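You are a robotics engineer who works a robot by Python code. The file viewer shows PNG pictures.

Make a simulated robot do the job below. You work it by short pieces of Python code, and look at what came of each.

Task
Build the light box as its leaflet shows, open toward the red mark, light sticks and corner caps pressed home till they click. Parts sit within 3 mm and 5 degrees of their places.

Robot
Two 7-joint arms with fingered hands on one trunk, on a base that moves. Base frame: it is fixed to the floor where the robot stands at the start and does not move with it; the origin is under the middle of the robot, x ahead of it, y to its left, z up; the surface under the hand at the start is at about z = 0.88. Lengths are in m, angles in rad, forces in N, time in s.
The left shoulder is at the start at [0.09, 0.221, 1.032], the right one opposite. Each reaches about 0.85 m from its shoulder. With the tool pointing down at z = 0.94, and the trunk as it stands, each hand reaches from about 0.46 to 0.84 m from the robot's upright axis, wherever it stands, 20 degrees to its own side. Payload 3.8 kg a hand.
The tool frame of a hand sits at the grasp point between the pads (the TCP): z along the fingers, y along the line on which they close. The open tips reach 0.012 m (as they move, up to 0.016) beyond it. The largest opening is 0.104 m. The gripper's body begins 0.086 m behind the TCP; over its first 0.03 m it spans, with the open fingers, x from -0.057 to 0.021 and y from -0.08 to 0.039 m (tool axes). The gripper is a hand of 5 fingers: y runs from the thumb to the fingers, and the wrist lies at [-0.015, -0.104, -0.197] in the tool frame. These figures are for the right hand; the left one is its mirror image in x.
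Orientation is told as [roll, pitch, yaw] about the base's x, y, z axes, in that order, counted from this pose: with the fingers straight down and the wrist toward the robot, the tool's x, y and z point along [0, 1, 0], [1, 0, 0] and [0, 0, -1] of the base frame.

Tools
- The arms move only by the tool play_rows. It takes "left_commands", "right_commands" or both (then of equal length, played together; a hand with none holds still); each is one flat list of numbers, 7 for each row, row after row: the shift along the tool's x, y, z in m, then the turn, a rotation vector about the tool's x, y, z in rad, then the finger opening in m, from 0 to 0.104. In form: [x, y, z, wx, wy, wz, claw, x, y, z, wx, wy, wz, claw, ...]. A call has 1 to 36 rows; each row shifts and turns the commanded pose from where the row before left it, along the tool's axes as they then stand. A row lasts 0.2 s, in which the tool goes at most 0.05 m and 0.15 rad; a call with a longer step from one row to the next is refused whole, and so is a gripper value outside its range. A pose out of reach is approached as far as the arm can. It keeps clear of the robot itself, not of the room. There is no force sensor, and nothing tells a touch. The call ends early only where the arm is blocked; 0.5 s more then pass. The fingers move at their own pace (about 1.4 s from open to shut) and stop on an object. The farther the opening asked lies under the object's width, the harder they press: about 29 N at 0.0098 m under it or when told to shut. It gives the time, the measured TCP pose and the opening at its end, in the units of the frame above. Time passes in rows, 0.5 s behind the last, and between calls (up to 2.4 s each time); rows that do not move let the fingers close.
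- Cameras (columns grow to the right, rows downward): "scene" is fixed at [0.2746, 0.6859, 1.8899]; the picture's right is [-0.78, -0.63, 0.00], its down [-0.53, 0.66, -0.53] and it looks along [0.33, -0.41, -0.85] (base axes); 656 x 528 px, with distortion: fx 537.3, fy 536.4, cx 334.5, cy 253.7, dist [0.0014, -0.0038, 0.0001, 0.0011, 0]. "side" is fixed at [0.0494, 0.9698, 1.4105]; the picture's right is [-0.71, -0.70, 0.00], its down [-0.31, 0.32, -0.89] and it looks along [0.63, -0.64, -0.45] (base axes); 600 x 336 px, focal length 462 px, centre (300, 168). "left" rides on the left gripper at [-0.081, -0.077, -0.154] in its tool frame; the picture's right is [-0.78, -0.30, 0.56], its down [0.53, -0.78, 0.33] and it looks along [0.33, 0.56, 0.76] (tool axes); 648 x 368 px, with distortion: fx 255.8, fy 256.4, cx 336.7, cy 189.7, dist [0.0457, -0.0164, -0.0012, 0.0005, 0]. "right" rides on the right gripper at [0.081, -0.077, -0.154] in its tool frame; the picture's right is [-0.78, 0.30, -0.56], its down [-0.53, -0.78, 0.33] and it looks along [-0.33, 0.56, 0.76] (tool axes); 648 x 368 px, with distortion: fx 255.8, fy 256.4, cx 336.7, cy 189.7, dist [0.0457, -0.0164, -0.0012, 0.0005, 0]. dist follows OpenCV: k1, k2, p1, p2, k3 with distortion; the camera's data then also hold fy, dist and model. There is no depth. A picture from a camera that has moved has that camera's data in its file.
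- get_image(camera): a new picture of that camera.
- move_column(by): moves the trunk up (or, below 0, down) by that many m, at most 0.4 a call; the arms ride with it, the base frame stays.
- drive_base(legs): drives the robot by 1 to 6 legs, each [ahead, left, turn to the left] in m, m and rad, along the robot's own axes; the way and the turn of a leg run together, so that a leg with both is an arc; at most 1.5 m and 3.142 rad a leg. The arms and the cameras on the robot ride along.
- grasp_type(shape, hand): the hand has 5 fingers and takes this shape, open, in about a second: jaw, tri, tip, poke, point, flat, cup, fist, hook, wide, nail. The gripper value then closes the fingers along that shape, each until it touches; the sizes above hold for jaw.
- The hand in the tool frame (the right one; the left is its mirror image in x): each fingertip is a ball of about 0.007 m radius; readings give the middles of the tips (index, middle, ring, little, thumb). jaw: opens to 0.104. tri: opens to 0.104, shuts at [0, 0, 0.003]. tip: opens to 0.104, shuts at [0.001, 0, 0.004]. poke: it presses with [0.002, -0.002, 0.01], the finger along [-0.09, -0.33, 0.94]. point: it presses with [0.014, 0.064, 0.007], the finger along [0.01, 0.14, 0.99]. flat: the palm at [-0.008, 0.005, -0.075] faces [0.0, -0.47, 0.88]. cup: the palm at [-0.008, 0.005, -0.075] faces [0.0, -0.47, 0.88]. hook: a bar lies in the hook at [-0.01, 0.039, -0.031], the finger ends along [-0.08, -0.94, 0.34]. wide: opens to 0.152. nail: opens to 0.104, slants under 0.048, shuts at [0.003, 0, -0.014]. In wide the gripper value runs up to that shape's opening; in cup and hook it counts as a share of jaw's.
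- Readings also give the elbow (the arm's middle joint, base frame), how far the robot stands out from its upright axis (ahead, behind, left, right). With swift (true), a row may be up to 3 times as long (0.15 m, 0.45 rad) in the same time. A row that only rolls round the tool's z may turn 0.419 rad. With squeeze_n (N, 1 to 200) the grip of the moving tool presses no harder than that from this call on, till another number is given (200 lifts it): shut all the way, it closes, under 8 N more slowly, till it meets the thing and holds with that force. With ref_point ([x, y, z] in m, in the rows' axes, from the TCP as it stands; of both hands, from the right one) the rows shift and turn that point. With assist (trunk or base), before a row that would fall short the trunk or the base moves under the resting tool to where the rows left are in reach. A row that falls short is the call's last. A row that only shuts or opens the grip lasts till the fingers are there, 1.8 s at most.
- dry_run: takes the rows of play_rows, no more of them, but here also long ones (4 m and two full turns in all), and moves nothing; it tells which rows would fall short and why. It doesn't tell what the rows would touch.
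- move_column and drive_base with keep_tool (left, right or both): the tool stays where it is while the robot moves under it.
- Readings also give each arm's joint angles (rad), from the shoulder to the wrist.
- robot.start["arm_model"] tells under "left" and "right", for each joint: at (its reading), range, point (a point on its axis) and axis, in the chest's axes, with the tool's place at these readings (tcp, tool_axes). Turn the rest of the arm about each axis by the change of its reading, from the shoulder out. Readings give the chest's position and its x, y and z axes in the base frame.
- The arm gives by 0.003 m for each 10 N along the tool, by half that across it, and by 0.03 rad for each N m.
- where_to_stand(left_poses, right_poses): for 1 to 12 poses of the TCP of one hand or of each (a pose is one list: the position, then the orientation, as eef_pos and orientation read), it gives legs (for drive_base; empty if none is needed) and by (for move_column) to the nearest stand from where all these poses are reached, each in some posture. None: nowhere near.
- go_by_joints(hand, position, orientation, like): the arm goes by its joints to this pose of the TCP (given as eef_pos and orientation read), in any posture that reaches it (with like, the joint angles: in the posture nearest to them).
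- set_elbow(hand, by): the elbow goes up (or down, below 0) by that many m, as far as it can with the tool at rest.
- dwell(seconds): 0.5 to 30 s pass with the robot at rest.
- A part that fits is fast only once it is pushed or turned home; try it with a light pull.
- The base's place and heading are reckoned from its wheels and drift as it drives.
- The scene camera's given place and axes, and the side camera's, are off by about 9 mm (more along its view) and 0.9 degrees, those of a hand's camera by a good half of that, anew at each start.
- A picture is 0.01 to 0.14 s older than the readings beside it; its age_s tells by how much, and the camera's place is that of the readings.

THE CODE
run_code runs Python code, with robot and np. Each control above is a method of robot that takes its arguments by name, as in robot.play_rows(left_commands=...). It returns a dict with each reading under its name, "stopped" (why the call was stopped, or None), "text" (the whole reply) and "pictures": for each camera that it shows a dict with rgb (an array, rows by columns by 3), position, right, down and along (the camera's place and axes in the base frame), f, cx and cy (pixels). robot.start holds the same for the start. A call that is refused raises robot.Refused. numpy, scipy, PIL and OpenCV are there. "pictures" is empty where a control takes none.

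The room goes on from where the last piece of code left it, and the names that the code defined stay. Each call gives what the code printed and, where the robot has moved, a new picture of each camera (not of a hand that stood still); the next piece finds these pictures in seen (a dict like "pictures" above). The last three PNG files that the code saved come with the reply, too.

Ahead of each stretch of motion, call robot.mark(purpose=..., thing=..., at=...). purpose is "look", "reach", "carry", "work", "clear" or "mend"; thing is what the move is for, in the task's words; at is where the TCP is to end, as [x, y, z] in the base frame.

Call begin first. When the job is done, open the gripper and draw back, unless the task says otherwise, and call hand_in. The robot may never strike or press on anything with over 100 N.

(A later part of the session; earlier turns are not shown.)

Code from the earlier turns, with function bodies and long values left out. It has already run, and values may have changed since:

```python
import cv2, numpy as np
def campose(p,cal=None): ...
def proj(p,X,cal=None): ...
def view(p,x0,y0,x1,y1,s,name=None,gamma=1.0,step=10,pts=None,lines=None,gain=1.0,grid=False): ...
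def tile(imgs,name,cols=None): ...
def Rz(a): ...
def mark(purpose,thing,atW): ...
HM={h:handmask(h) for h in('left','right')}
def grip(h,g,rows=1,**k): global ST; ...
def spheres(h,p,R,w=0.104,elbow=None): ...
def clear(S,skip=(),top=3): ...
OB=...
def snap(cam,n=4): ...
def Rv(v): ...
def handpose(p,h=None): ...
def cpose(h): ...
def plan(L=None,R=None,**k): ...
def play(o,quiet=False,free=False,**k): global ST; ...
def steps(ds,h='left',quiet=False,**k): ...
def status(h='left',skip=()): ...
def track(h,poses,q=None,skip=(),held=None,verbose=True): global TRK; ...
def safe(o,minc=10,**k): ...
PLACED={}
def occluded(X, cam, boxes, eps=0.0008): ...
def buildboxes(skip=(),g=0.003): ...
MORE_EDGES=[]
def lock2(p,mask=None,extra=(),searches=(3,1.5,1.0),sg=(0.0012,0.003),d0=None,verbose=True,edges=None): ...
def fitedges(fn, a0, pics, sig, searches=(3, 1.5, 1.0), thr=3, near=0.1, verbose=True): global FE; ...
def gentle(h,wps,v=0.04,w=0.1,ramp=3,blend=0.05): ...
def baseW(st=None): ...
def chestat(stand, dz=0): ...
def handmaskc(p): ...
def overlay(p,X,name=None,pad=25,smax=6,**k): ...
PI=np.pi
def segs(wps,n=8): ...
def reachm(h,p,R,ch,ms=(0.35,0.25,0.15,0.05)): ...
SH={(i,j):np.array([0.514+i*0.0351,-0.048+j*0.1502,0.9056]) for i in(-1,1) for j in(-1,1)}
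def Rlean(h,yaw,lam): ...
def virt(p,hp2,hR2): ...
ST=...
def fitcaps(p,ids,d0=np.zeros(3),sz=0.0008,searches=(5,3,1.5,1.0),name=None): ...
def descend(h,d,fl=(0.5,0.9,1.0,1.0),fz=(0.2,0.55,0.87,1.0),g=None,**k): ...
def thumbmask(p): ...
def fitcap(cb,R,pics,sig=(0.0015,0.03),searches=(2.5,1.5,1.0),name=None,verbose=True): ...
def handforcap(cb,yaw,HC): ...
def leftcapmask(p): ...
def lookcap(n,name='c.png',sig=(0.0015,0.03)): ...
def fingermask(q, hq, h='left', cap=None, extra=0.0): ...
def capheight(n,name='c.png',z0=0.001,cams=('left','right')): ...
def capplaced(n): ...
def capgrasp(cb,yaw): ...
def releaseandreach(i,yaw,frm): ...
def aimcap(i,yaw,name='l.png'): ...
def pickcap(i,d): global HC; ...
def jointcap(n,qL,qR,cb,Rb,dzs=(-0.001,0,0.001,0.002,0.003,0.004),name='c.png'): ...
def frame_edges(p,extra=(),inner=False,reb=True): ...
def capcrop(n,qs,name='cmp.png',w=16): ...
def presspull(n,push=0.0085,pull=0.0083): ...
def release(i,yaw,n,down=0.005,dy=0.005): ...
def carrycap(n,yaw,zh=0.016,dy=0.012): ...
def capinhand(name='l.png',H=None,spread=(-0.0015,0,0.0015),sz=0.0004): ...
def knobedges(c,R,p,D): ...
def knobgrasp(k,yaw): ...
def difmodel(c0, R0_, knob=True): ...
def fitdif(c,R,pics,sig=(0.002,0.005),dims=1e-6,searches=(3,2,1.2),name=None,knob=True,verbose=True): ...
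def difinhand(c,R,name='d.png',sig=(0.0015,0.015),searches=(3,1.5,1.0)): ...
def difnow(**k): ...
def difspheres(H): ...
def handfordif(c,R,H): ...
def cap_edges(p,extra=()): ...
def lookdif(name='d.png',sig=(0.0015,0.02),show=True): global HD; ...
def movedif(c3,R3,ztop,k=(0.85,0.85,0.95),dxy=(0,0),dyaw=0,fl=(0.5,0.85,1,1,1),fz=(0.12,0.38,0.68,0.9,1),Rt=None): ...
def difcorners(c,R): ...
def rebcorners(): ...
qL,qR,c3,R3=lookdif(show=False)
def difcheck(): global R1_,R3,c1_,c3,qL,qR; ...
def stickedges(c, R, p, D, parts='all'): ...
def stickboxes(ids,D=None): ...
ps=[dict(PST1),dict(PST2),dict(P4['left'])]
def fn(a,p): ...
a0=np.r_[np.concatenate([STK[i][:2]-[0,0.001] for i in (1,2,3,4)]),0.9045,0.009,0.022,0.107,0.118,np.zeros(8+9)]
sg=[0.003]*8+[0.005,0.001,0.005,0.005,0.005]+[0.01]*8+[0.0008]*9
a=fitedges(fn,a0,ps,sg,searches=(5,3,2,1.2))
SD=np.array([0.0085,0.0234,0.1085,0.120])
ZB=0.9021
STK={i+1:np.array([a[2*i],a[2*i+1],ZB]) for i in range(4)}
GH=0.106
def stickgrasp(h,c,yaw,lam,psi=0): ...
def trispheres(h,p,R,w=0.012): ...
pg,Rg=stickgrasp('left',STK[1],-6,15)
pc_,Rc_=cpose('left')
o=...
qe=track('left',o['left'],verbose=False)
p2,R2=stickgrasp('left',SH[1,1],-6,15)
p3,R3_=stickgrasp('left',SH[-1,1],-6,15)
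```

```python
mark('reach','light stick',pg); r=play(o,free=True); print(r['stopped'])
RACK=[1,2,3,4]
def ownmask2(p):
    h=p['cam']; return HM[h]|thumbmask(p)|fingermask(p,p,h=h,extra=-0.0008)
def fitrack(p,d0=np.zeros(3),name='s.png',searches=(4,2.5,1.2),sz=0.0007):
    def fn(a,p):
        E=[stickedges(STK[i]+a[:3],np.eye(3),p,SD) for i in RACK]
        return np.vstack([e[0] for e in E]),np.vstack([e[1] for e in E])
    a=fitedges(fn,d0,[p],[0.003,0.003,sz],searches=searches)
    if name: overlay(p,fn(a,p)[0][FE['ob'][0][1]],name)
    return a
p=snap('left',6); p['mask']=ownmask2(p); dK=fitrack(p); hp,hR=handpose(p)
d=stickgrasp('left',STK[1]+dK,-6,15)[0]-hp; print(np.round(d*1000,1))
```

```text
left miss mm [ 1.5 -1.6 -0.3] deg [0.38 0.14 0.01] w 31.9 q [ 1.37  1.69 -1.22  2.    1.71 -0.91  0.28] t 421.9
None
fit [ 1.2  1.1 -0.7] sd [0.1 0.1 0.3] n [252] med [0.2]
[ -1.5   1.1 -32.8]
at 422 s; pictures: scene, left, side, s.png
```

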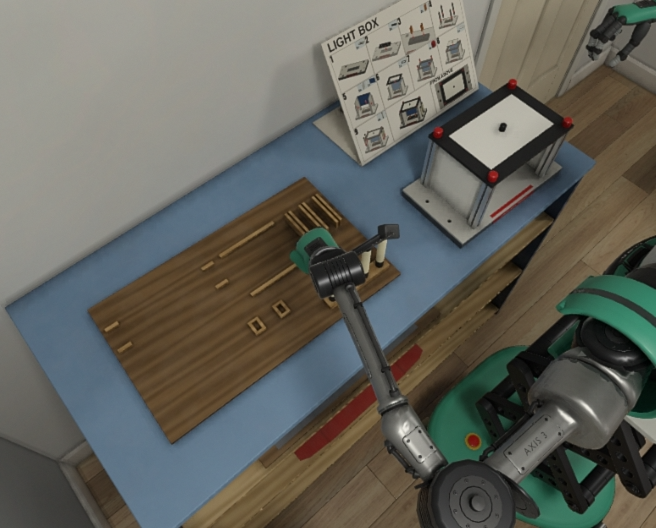

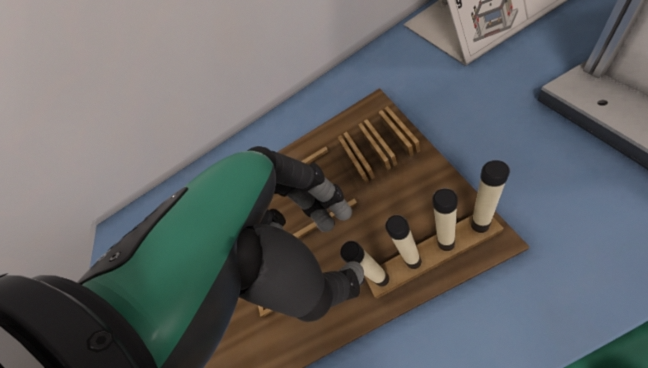

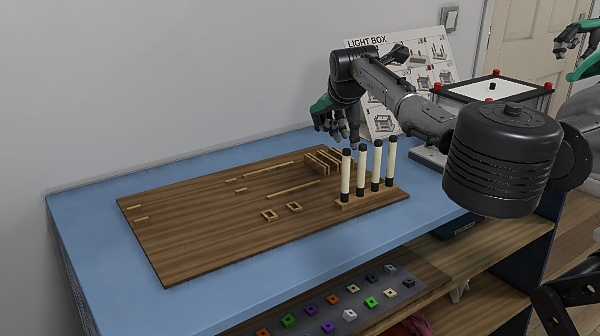

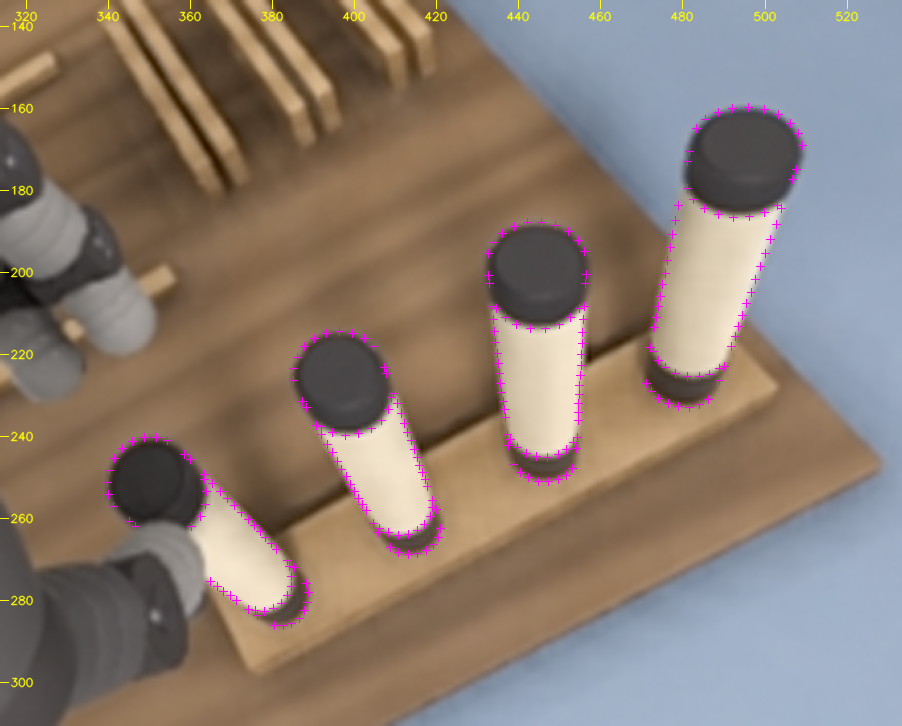

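```python
r=descend('left',d)
p=snap('left',6); p['mask']=ownmask2(p); dK=fitrack(p,dK); hp,hR=handpose(p)
print('axis point in tool',np.round((STK[1]+dK+[0,0,GH]-hp)@hR*1000,1),np.round(np.array(ST['left_fingertips'])[[0,1,4]]*1000,1).tolist())
```

```text
left miss mm [ 1.1 -1.7  0.5] deg [0.29 0.1  0.01] w 31.9 q [ 1.4   1.7  -1.33  2.02  1.68 -0.83  0.27] t 423.2
fit [ 0.9  1.2 -0.2] sd [0.1 0.1 0.2] n [253] med [0.16]
axis point in tool [0.9 2.2 3.6] [[-9.2, 22.7, 4.0], [9.0, 21.5, 3.9], [0.1, -23.3, 3.0]]
at 423 s; pictures: scene, left, side, s.png
```

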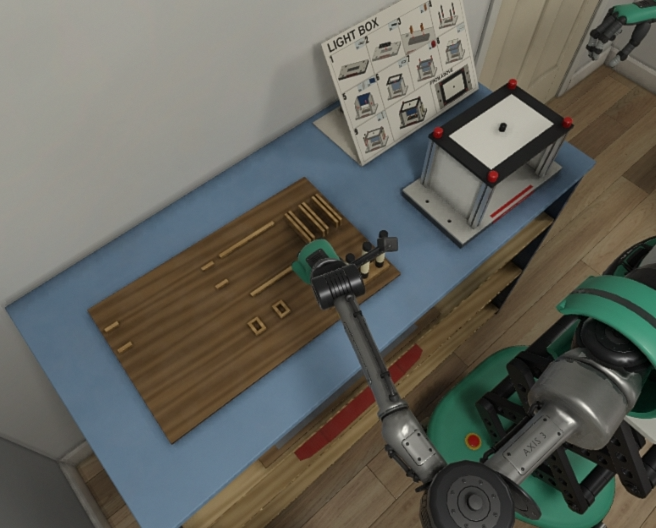

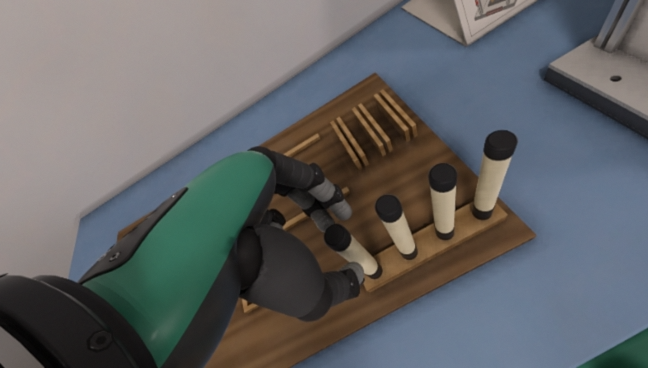

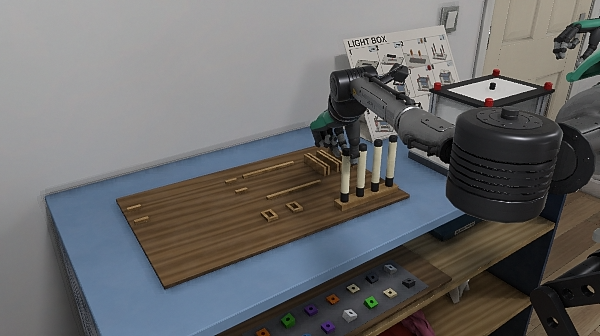

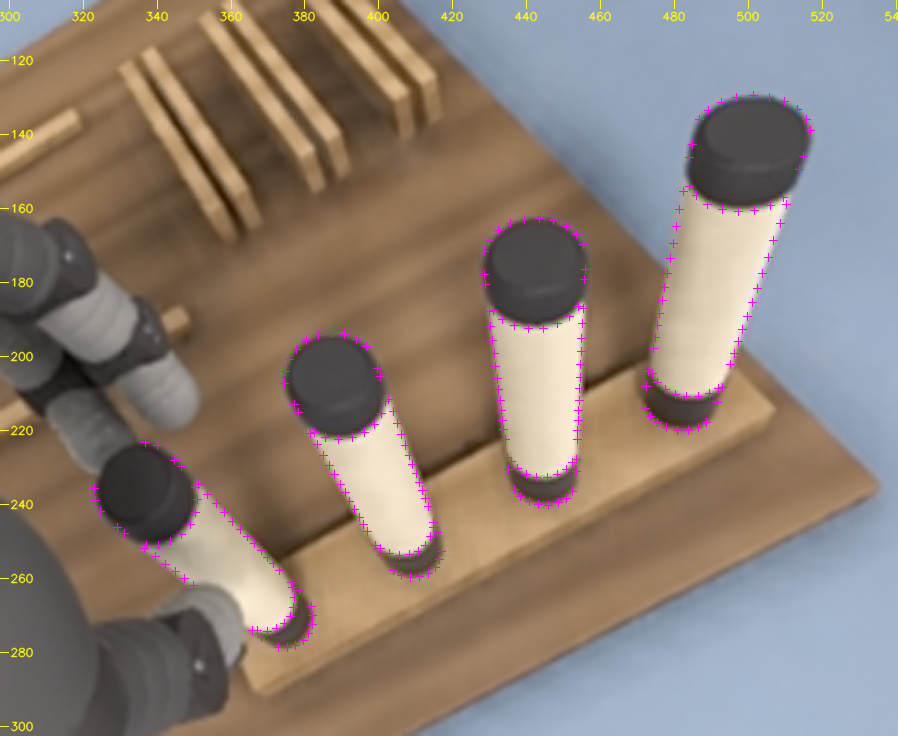

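```python
dd=hR@np.array([0.0007,0.0004,0]); steps([(*dd,0.022)],'left')
grip('left',0.0,squeeze_n=10)
HS={}
def fitstick(c,R,pics,sigtop=0.001,sigz=0.001,sigr=0.03,searches=(3,1.8,1.0),name=None,verbose=True):
    # pivots about the grasp height
    g0=c+R@[0,0,GH]
    def pose_(a):
        Rn=Rv(np.r_[a[3:5],0])@R; return a[:3]-Rn@[0,0,GH],Rn
    def fn(a,p): return stickedges(*pose_(a),p,SD)
    a=fitedges(fn,[*g0,0,0],pics,[sigtop,sigtop,sigz,sigr,sigr],searches=searches,verbose=verbose)
    if name: tile([overlay(q,fn(a,q)[0][I],smax=9,pad=15) for q,(p_,I,U,N) in zip(pics,FE['ob']) if len(I)],name)
    return pose_(a)
def stickinhand(h,c=None,R=None,name='s.png',multi=True,p=None,occ=None):
    p=snap(h,6) if p is None else p; p['mask']=ownmask2(p); hp,hR=handpose(p)
    if occ is not None: p['occ']=occ
    if c is None: c=hp+hR@HS[h][0]; R=hR@HS[h][1]
    res=[]; g0=c+R@[0,0,GH]
    for rx,ry in ([(a_,b_) for a_ in(-0.04,0,0.04) for b_ in(-0.04,0,0.04)] if multi else [(0,0)]):
        Rn=Rv([rx,ry,0])@R; c2,R2=fitstick(g0-Rn@[0,0,GH],Rn,[p],verbose=False); res.append((FE['score'],c2,R2))
    s,c2,R2=max(res,key=lambda t:t[0]); c2,R2=fitstick(c2,R2,[p],searches=(1.2,1.0),name=name)
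    H=((c2-hp)@hR,hR.T@R2); print('stick foot',np.round(c2*1000,1),'tilt xy',np.round(np.degrees(R2[:2,2]),2),'grip pt in tool',np.round((c2+R2@[0,0,GH]-hp)@hR*1000,1),'foot in tool',np.round(H[0]*1000,1),np.round(np.array(ST[h+'_fingertips'])[[0,1,4]]*1000,1).tolist())
    HS[h]=H; return c2,R2,p
c2,R2,p=stickinhand('left',STK[1]+dK,np.eye(3),name='s0.png')
mark('carry','light stick',stickgrasp('left',SH[1,1],-6,15)[0])
steps([(0,0,0.003),(0,0,0.008),(0,0,0.012),(0,0,0.009)],'left')
c2,R2,p=stickinhand('left'); RACK.remove(1); del OB['st1']
```

```text
steps read [ 1.3  1.7 -0.8] off [ 1.9 -0.6 -0.1] [0.29 0.1  0.01] w 0.0211
grip 0.0098 [[-0.0098, 0.0119, 0.0035], [0.0086, 0.0111, 0.0043], [0.0252, -0.0068, -0.0603], [0.037, -0.0083, -0.0674], [-0.0001, -0.0125, 0.0042]] None
fit [ 495.7  422.8 1007.3    0.    -0.9] sd [0.4 0.1 0.8 1.8 2.6] n [41] med [0.17]
stick foot [495.9 422.8 901.3] tilt xy [-0.1   0.02] grip pt in tool [-0.2  0.8  3.7] foot in tool [ 26.3  -1.6 106.3] [[-9.8, 11.9, 3.5], [8.6, 11.1, 4.3], [-0.1, -12.5, 4.2]]
steps read [-3.1 -3.  32.5] off [-1.1 -3.7  0.2] [ 0.33 -0.07 -0.05] w 0.0096
fit [ 494.1  421.8 1039.9    0.4    0.4] sd [0.4 0.1 0.8 1.8 2.6] n [42] med [0.13]
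stick foot [492.7 419.6 934. ] tilt xy [0.75 1.18] grip pt in tool [-0.2  0.7  3.5] foot in tool [ 24.2  -3.  106.6] [[-9.0, 10.8, 3.1], [8.6, 11.1, 4.3], [-0.1, -12.5, 4.2]]
at 427 s; pictures: scene, left, side, s0.png, s.png
```

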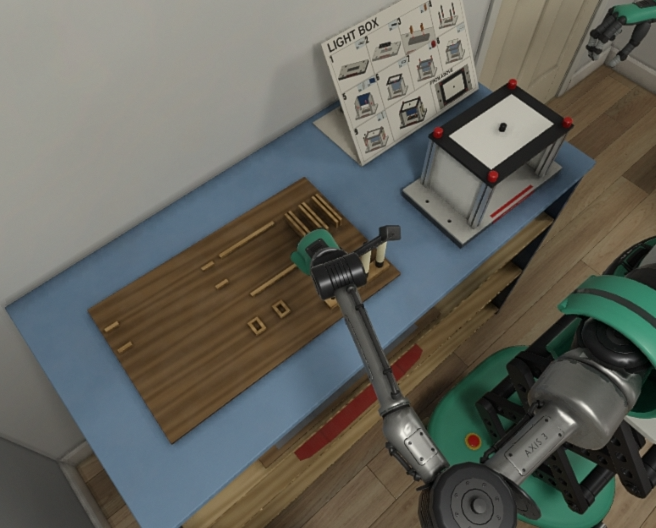

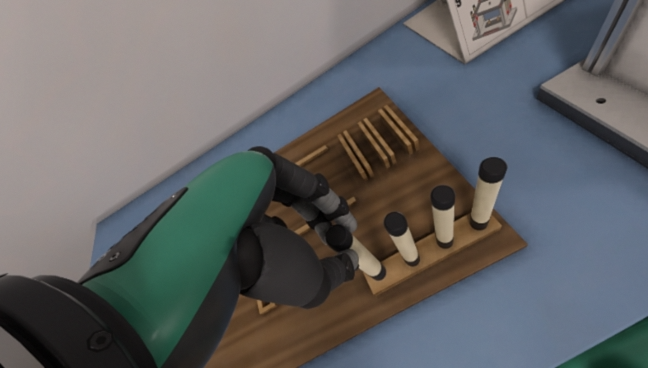

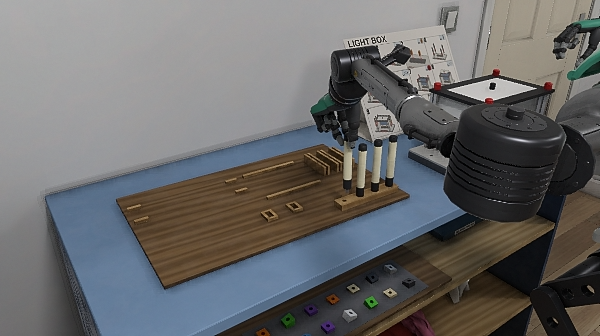

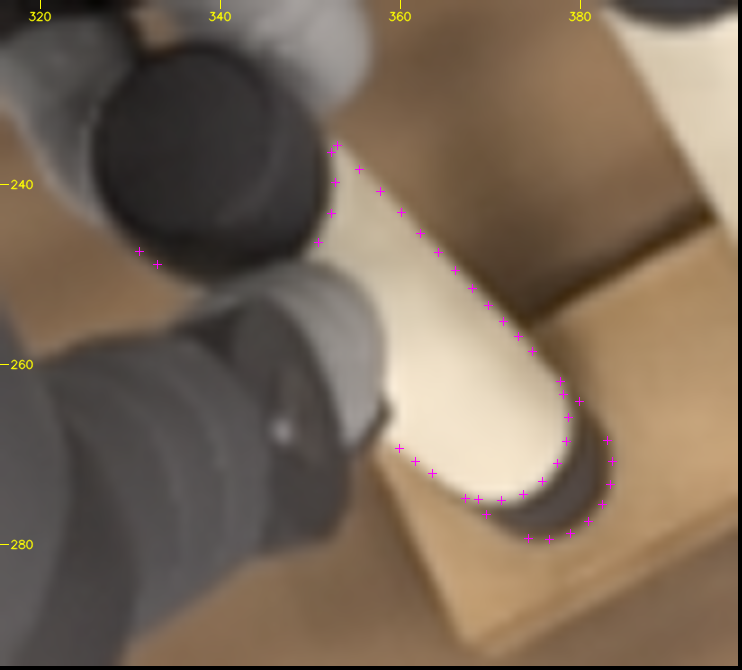

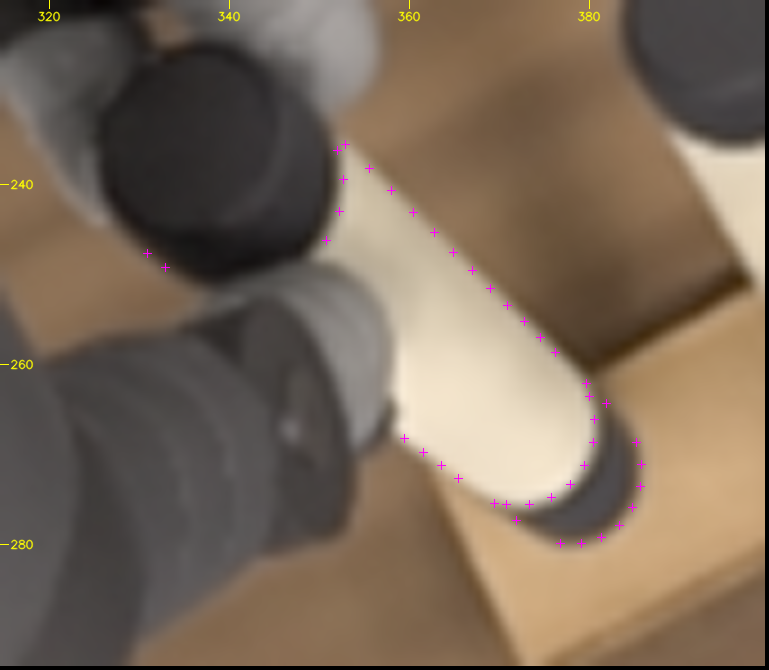

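```python
ps_=snap('side',8); X=np.array([c2-R2[:,2]*z for z in(0,0.005,0.010,0.015)]); uv=proj(ps_,X); print(np.round(uv,1))
view(ps_,uv[0,0]-20,uv[0,1]-25,uv[0,0]+25,uv[0,1]+20,18,'a.png',gamma=0.7,gain=1.2,pts=list(X+[0.0,0.014,0]),step=5)
def handforstick(h,foot,tilt=np.eye(3),Rref=None):
    R=cpose(h)[1] if Rref is None else Rref; z=R@HS[h][1][:,2]; R=Rv(np.cross(z,[0,0,1]))@R; return foot-R@HS[h][0],R
def stickspheres(h): return np.array([[*(HS[h][0]+HS[h][1][:,2]*z),0.009 if z>0 else 0.005] for z in np.r_[-0.008,np.linspace(0.008,0.112,8)]])
ph,Rh=handforstick('left',SH[1,1]+[0,0.003,0.020]); pc_,Rc_=cpose('left')
o=gentle('left',[(np.array([ph[0]+0.006,pc_[1]+0.005,pc_[2]+0.022]),Rh,0.0),(ph+[0.004,0.05,0.036],Rh,0.0),(ph+[0,0.006,0.012],Rh,0.0),(ph,Rh,0.0)],v=0.04,ramp=2,blend=0.03)
ok=safe(o,6,held=stickspheres('left'))
```

```text
[[346.5 187.6]
 [346.5 189.6]
 [346.5 191.7]
 [346.4 193.8]]
left n 13 bad [] margin 0.46 end q [ 1.51  0.8  -1.34  2.03  1.   -1.24  1.23] elbow [0.3  0.47 1.17] zmin 1.17 clear [(7, 'plate', 0, 12, 'held'), (11, 'fr2', 9, 12), (16, 'plate', 0, 11, 'held')]
dry 13 rows: every row is in reach
at 427 s; pictures: scene, side, a.png
```

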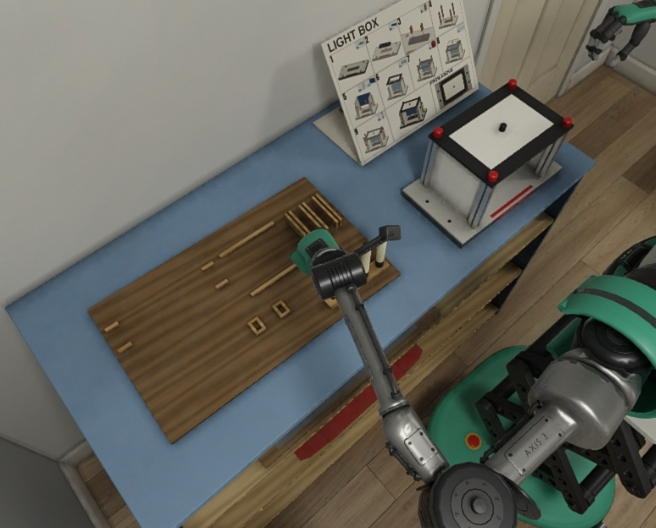

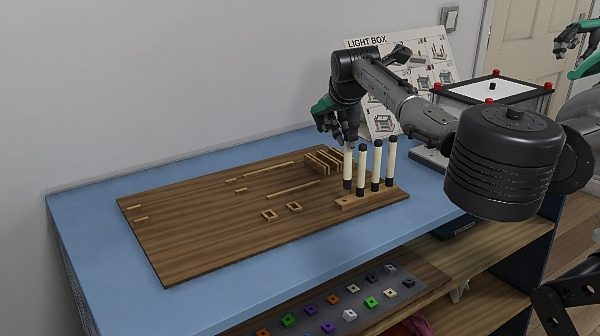

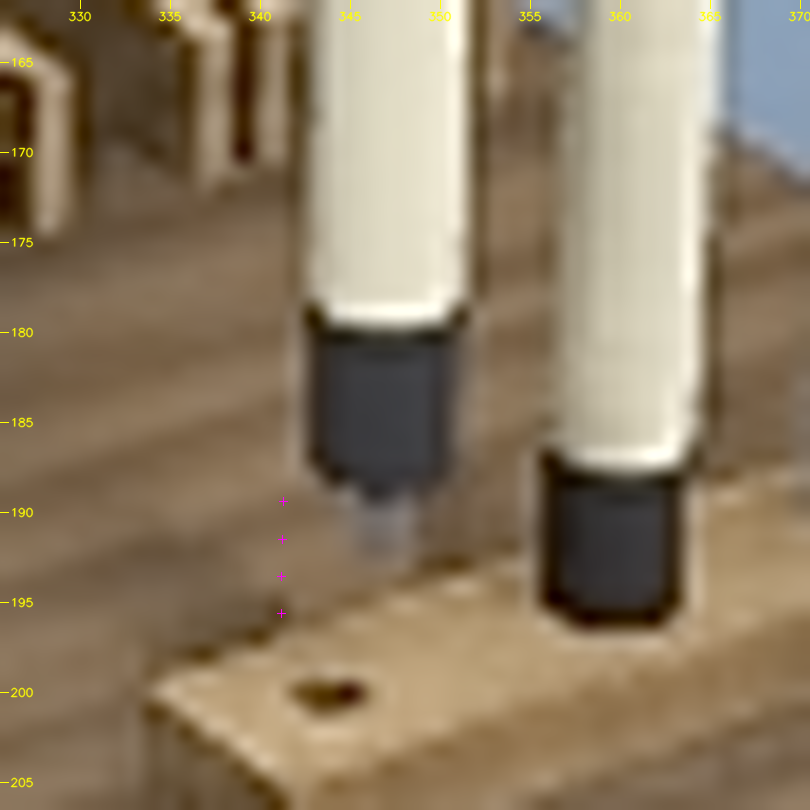

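```python
r=play(o); print(r['stopped'])
MORE_EDGES[:]=[lambda p,extra=():frame_edges(p,extra,inner=False,reb=False),cap_edges]
def lookstick(h,key,name='s.png',search=(5,3,2,1.2)):
    p=snap(h,6); hp,hR=handpose(p); c=hp+hR@HS[h][0]; R=hR@HS[h][1]; ex_=[(c+R@[0,0,0.06],R,np.array([0.023,0.023,0.124]))]
    q=lock2(p,handmaskc(p),ex_,searches=search,sg=(0.0012,0.0025)); lk=q['lk']
    c2,R2,q=stickinhand(h,p=q,name=None,occ=[b for k,b in PLACED.items() if k.startswith('fr') or k.startswith('cap')])
    tip=c2-R2[:,2]*0.012; H=SH[key]; print('TIP - hole',np.round((tip-H)*1000,2),'foot - hole',np.round((c2-H)*1000,2))
    X=stickedges(c2,R2,q,SD)[0][FE['ob'][0][1]]; uv=proj(q,np.array([H]))[0]; ring=[H+[0.0045*np.cos(t),0.0045*np.sin(t),0] for t in np.linspace(0,2*PI,8,endpoint=False)]
    tile([view(q,uv[0]-55,uv[1]-55,uv[0]+55,uv[1]+40,7,gamma=0.7,gain=1.2,pts=list(X)+ring+list(lk)),overlay(q,lk,smax=2.5)],name)
    return q,c2,R2
q,c2,R2=lookstick('left',(1,1))
```

```text
left miss mm [ 0.  -0.2  0.9] deg [ 0.02 -0.16  0.05] w 10.2 q [ 1.55  0.8  -1.38  2.02  1.01 -1.22  1.24] t 430.9
None
left lock n 51 / 141 med 0.15 d [-0.6 -1.3  0.9 -2.2 -0.8 -2.5]
fit [ 548.2  104.  1032.6   -0.8    0.5] sd [0.4 0.2 0.8 1.9 2.6] n [42] med [0.22]
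stick foot [549.4  99.2 926.7] tilt xy [-0.62  2.59] grip pt in tool [0.3 1.  4. ] foot in tool [ 20.3  -1.2 108. ] [[-9.6, 12.0, 4.4], [8.6, 11.1, 4.3], [-0.1, -12.5, 4.2]]
TIP - hole [ 0.39 -3.57  9.09] foot - hole [ 0.26 -3.02 21.08]
at 431 s; pictures: scene, left, side, s.png
```

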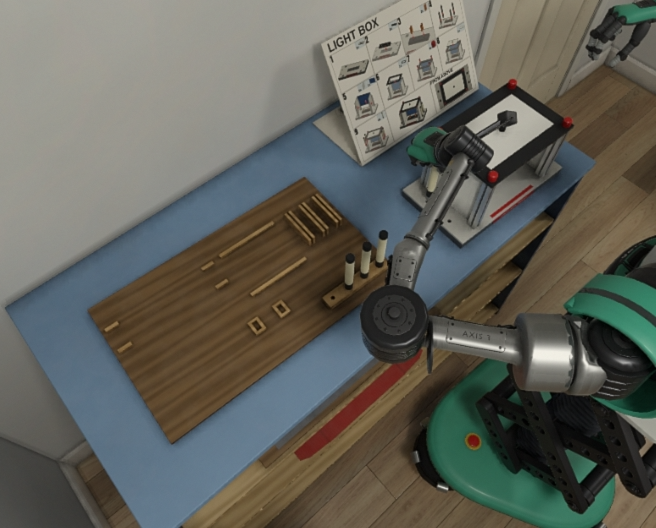

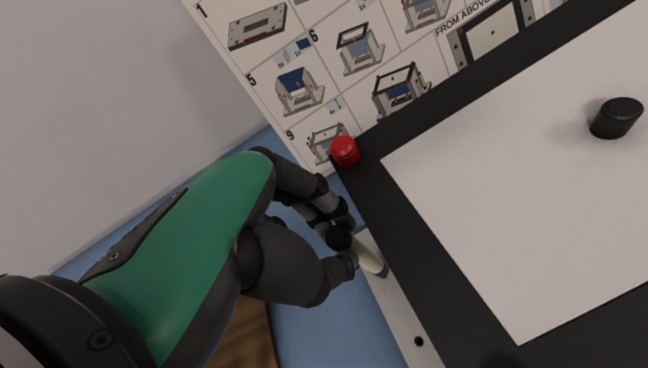

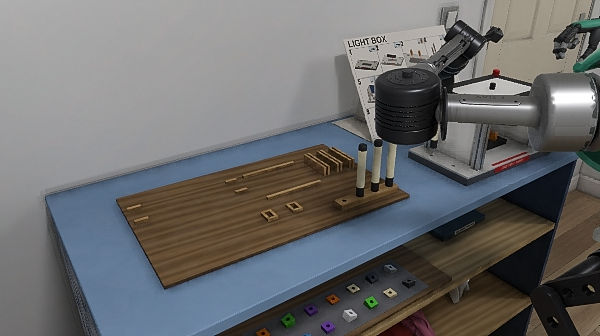

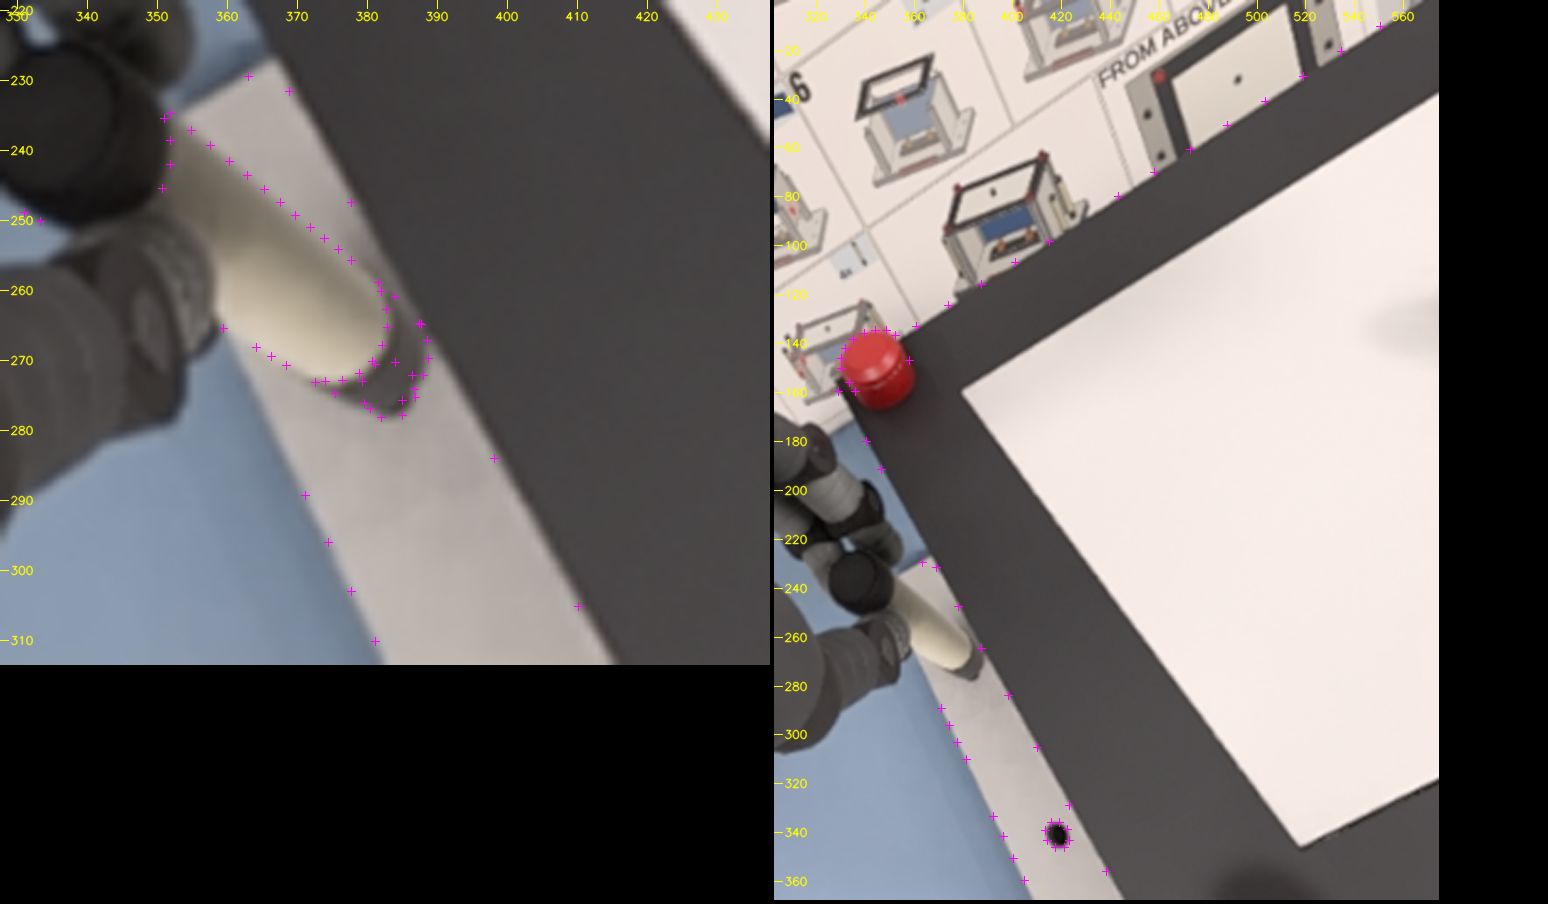

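```python
r=descend('left',(-0.0004,0.0034,-0.006),fl=(0.6,1,1),fz=(0.3,0.75,1.0))
q,c2,R2=lookstick('left',(1,1))
```

```text
left miss mm [-0.  -0.4  0.2] deg [ 0.1   0.06 -0.12] w 10.2 q [ 1.53  0.82 -1.39  2.03  1.   -1.2   1.24] t 431.8
left lock n 51 / 141 med 0.09 d [-1.7  0.   0.3 -3.6 -0.7 -2.7]
fit [ 548.1  107.6 1026.    -1.2    0.2] sd [0.4 0.2 0.8 1.8 2.4] n [42] med [0.19]
stick foot [548.9 102.5 920.1] tilt xy [-0.47  2.73] grip pt in tool [0.3 1.1 4.2] foot in tool [ 20.1  -1.4 108.3] [[-9.6, 12.0, 4.4], [8.6, 11.1, 4.3], [-0.1, -12.5, 4.2]]
TIP - hole [-0.09 -0.23  2.56] foot - hole [-0.18  0.35 14.55]
at 432 s; pictures: scene, left, side, s.png
```

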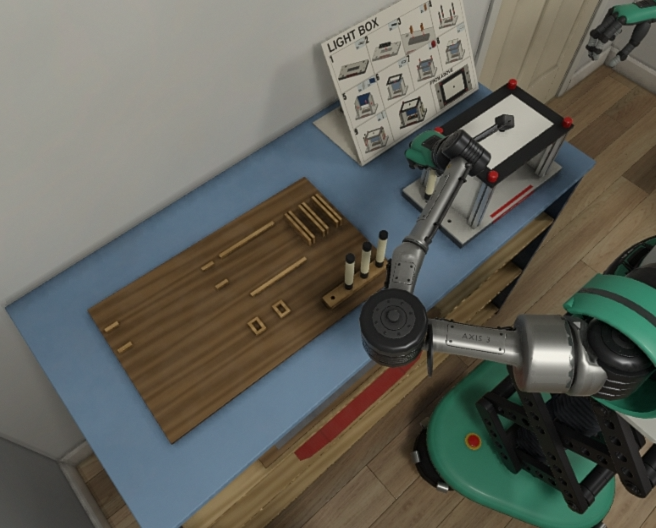

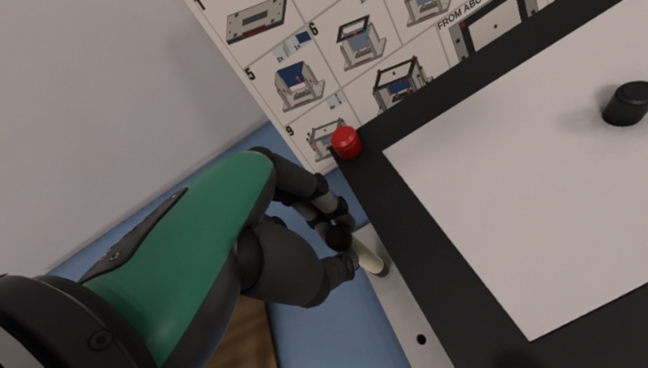

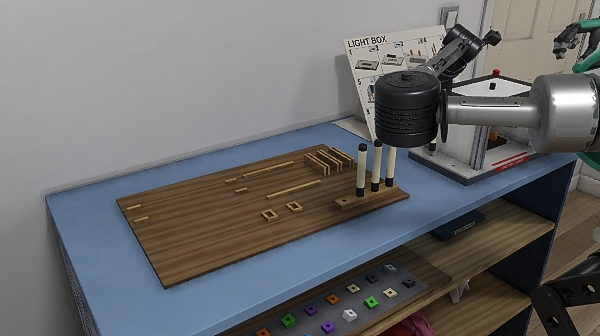

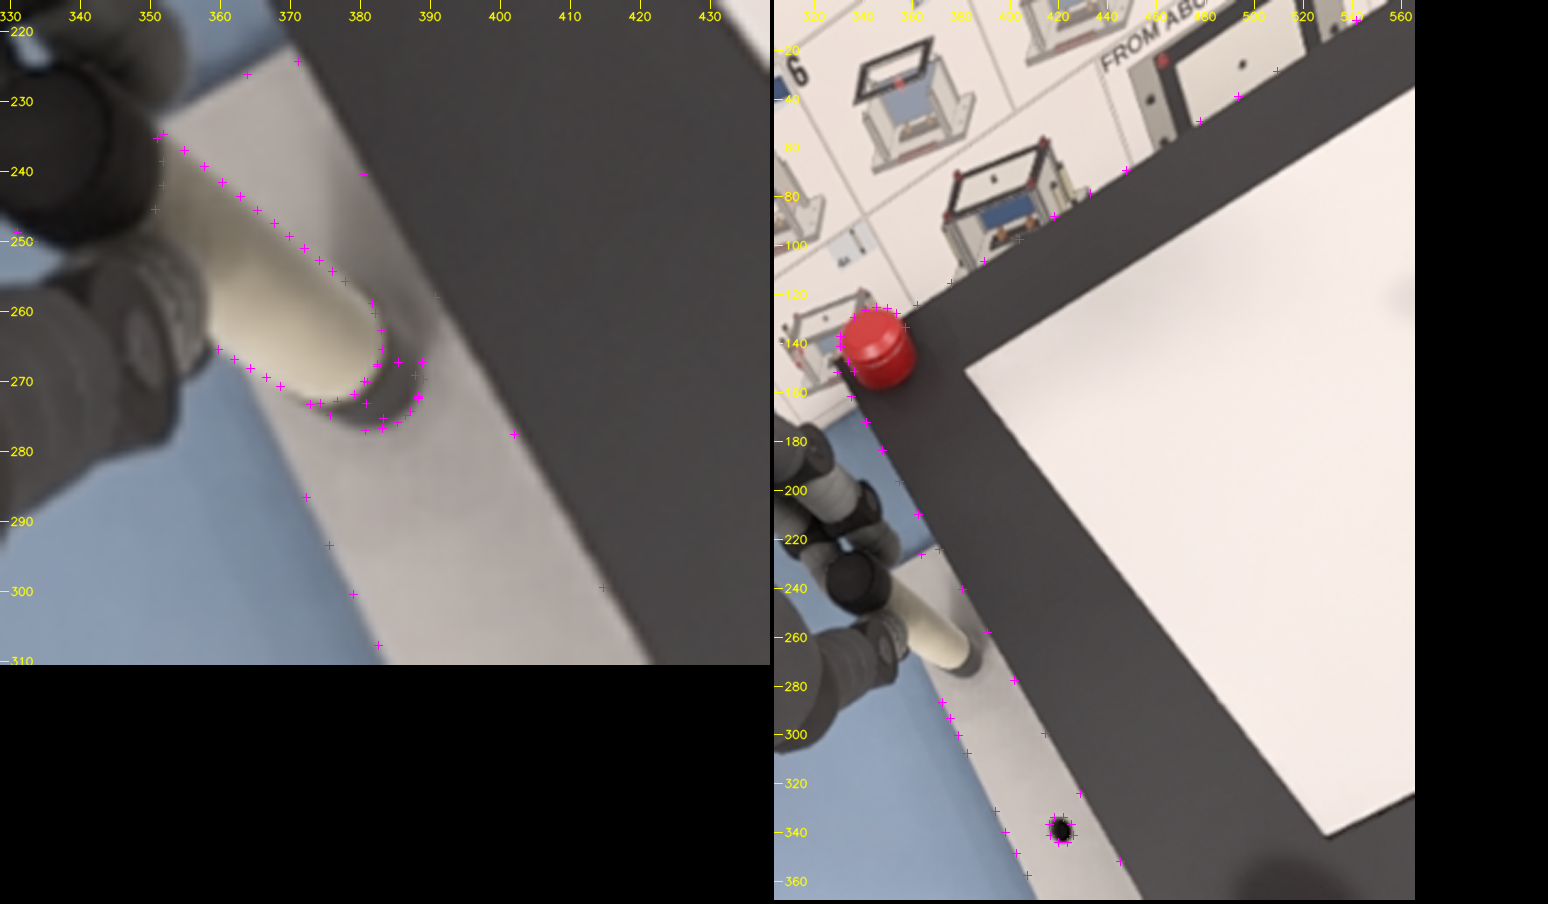

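```python
steps([(0,0.0001,-0.002),(0,0,-0.003),(0,0,-0.0025)],'left')
q,c2,R2=lookstick('left',(1,1))
```

```text
steps read [ 0.8 -0.2 -7.1] off [ 0.8 -0.8  0.6] [-0.04 -0.16 -0.18] w 0.0103
left lock n 53 / 141 med 0.13 d [-1.2 -0.2 -0.6 -3.  -5.  -3.5]
fit [ 548.3  108.3 1018.9   -0.1    0.2] sd [0.4 0.2 0.8 1.9 2.5] n [43] med [0.19]
stick foot [549.4 102.6 913. ] tilt xy [-0.57  3.1 ] grip pt in tool [0.4 1.1 4.1] foot in tool [ 19.5  -1.5 108.3] [[-9.6, 12.0, 4.4], [8.6, 11.1, 4.3], [-0.1, -12.5, 4.2]]
TIP - hole [ 0.38 -0.28 -4.56] foot - hole [0.26 0.37 7.42]
at 433 s; pictures: scene, left, side, s.png
```

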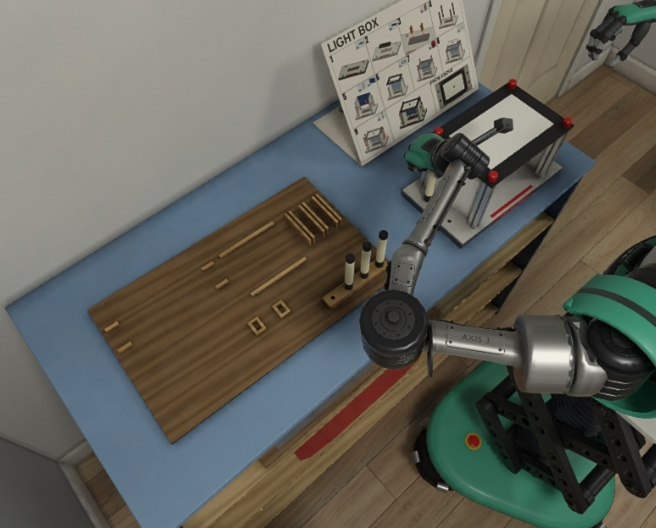

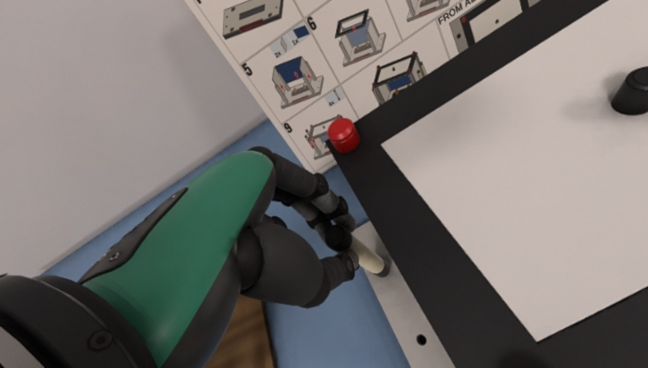

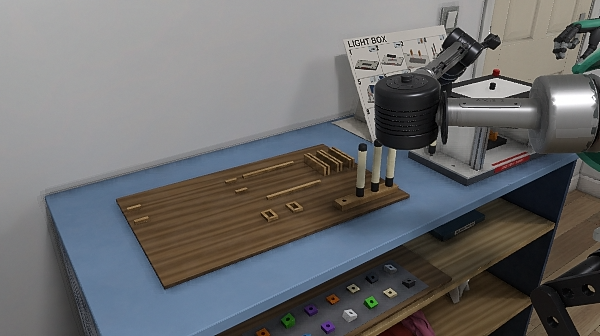

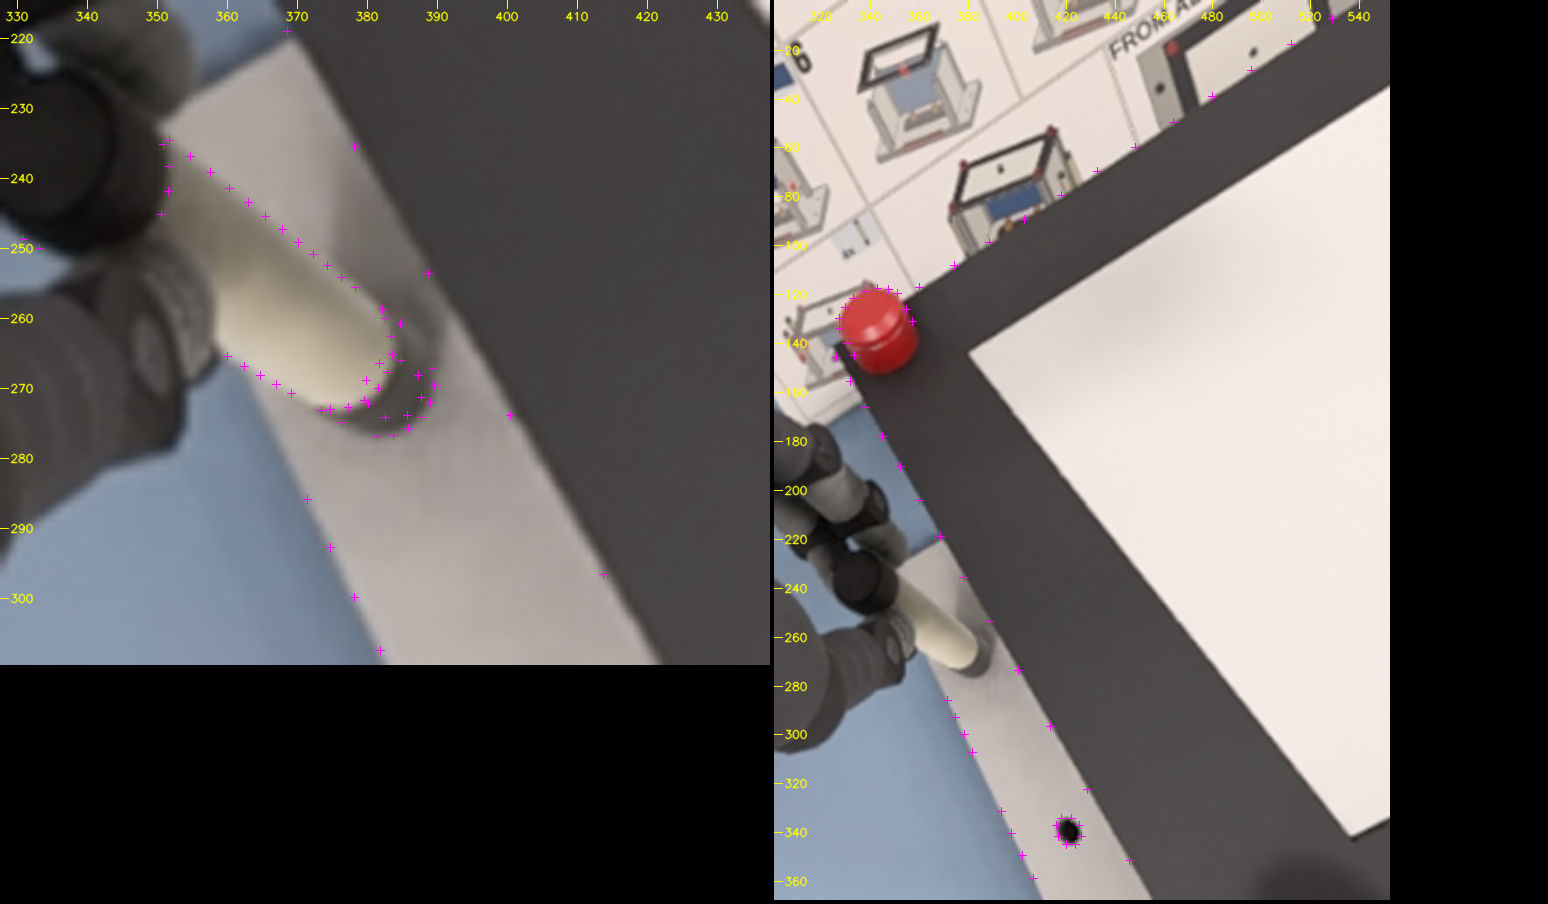

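```python
g0=c2+R2@[0,0,GH]; d=np.r_[(SH[1,1]-g0)[:2]*0.95,-0.005]; print(np.round(d*1000,1))
r=descend('left',d,fl=(0.3,0.7,1,1),fz=(0.2,0.45,0.75,1.0))
q,c2,R2=lookstick('left',(1,1)); status(skip=('plate',))
```

```text
[ 0.8 -5.8 -5. ]
left miss mm [ 0.1 -2.   2.5] deg [-0.04 -0.16 -0.18] w 8.9 q [ 1.51  0.8  -1.4   2.02  0.96 -1.19  1.26] t 433.8
left lock n 42 / 138 med 0.13 d [-1.3  0.5 -1.6 -1.4 -0.4 -4. ]
fit [ 548.4  101.4 1015.3    0.3   -0.2] sd [0.4 0.2 0.8 2.1 2.4] n [33] med [0.2]
stick foot [549.4 101.9 909.3] tilt xy [-0.54 -0.25] grip pt in tool [0.2 1.1 4. ] foot in tool [ 25.3  -1.9 106.9] [[-8.2, 11.1, 3.7], [8.6, 11.1, 4.3], [-0.1, -12.5, 4.2]]
TIP - hole [ 0.44 -0.29 -8.26] foot - hole [ 0.33 -0.34  3.74]
elbow [0.302 0.47  1.173] q [ 1.51  0.8  -1.4   2.02  0.96 -1.19  1.26] clear [(8, 'fr2', 8), (8, 'fr3', 8), (10, 'pFL', 8), (12, 'capFL', 8)]
at 434 s; pictures: scene, left, side, s.png
```

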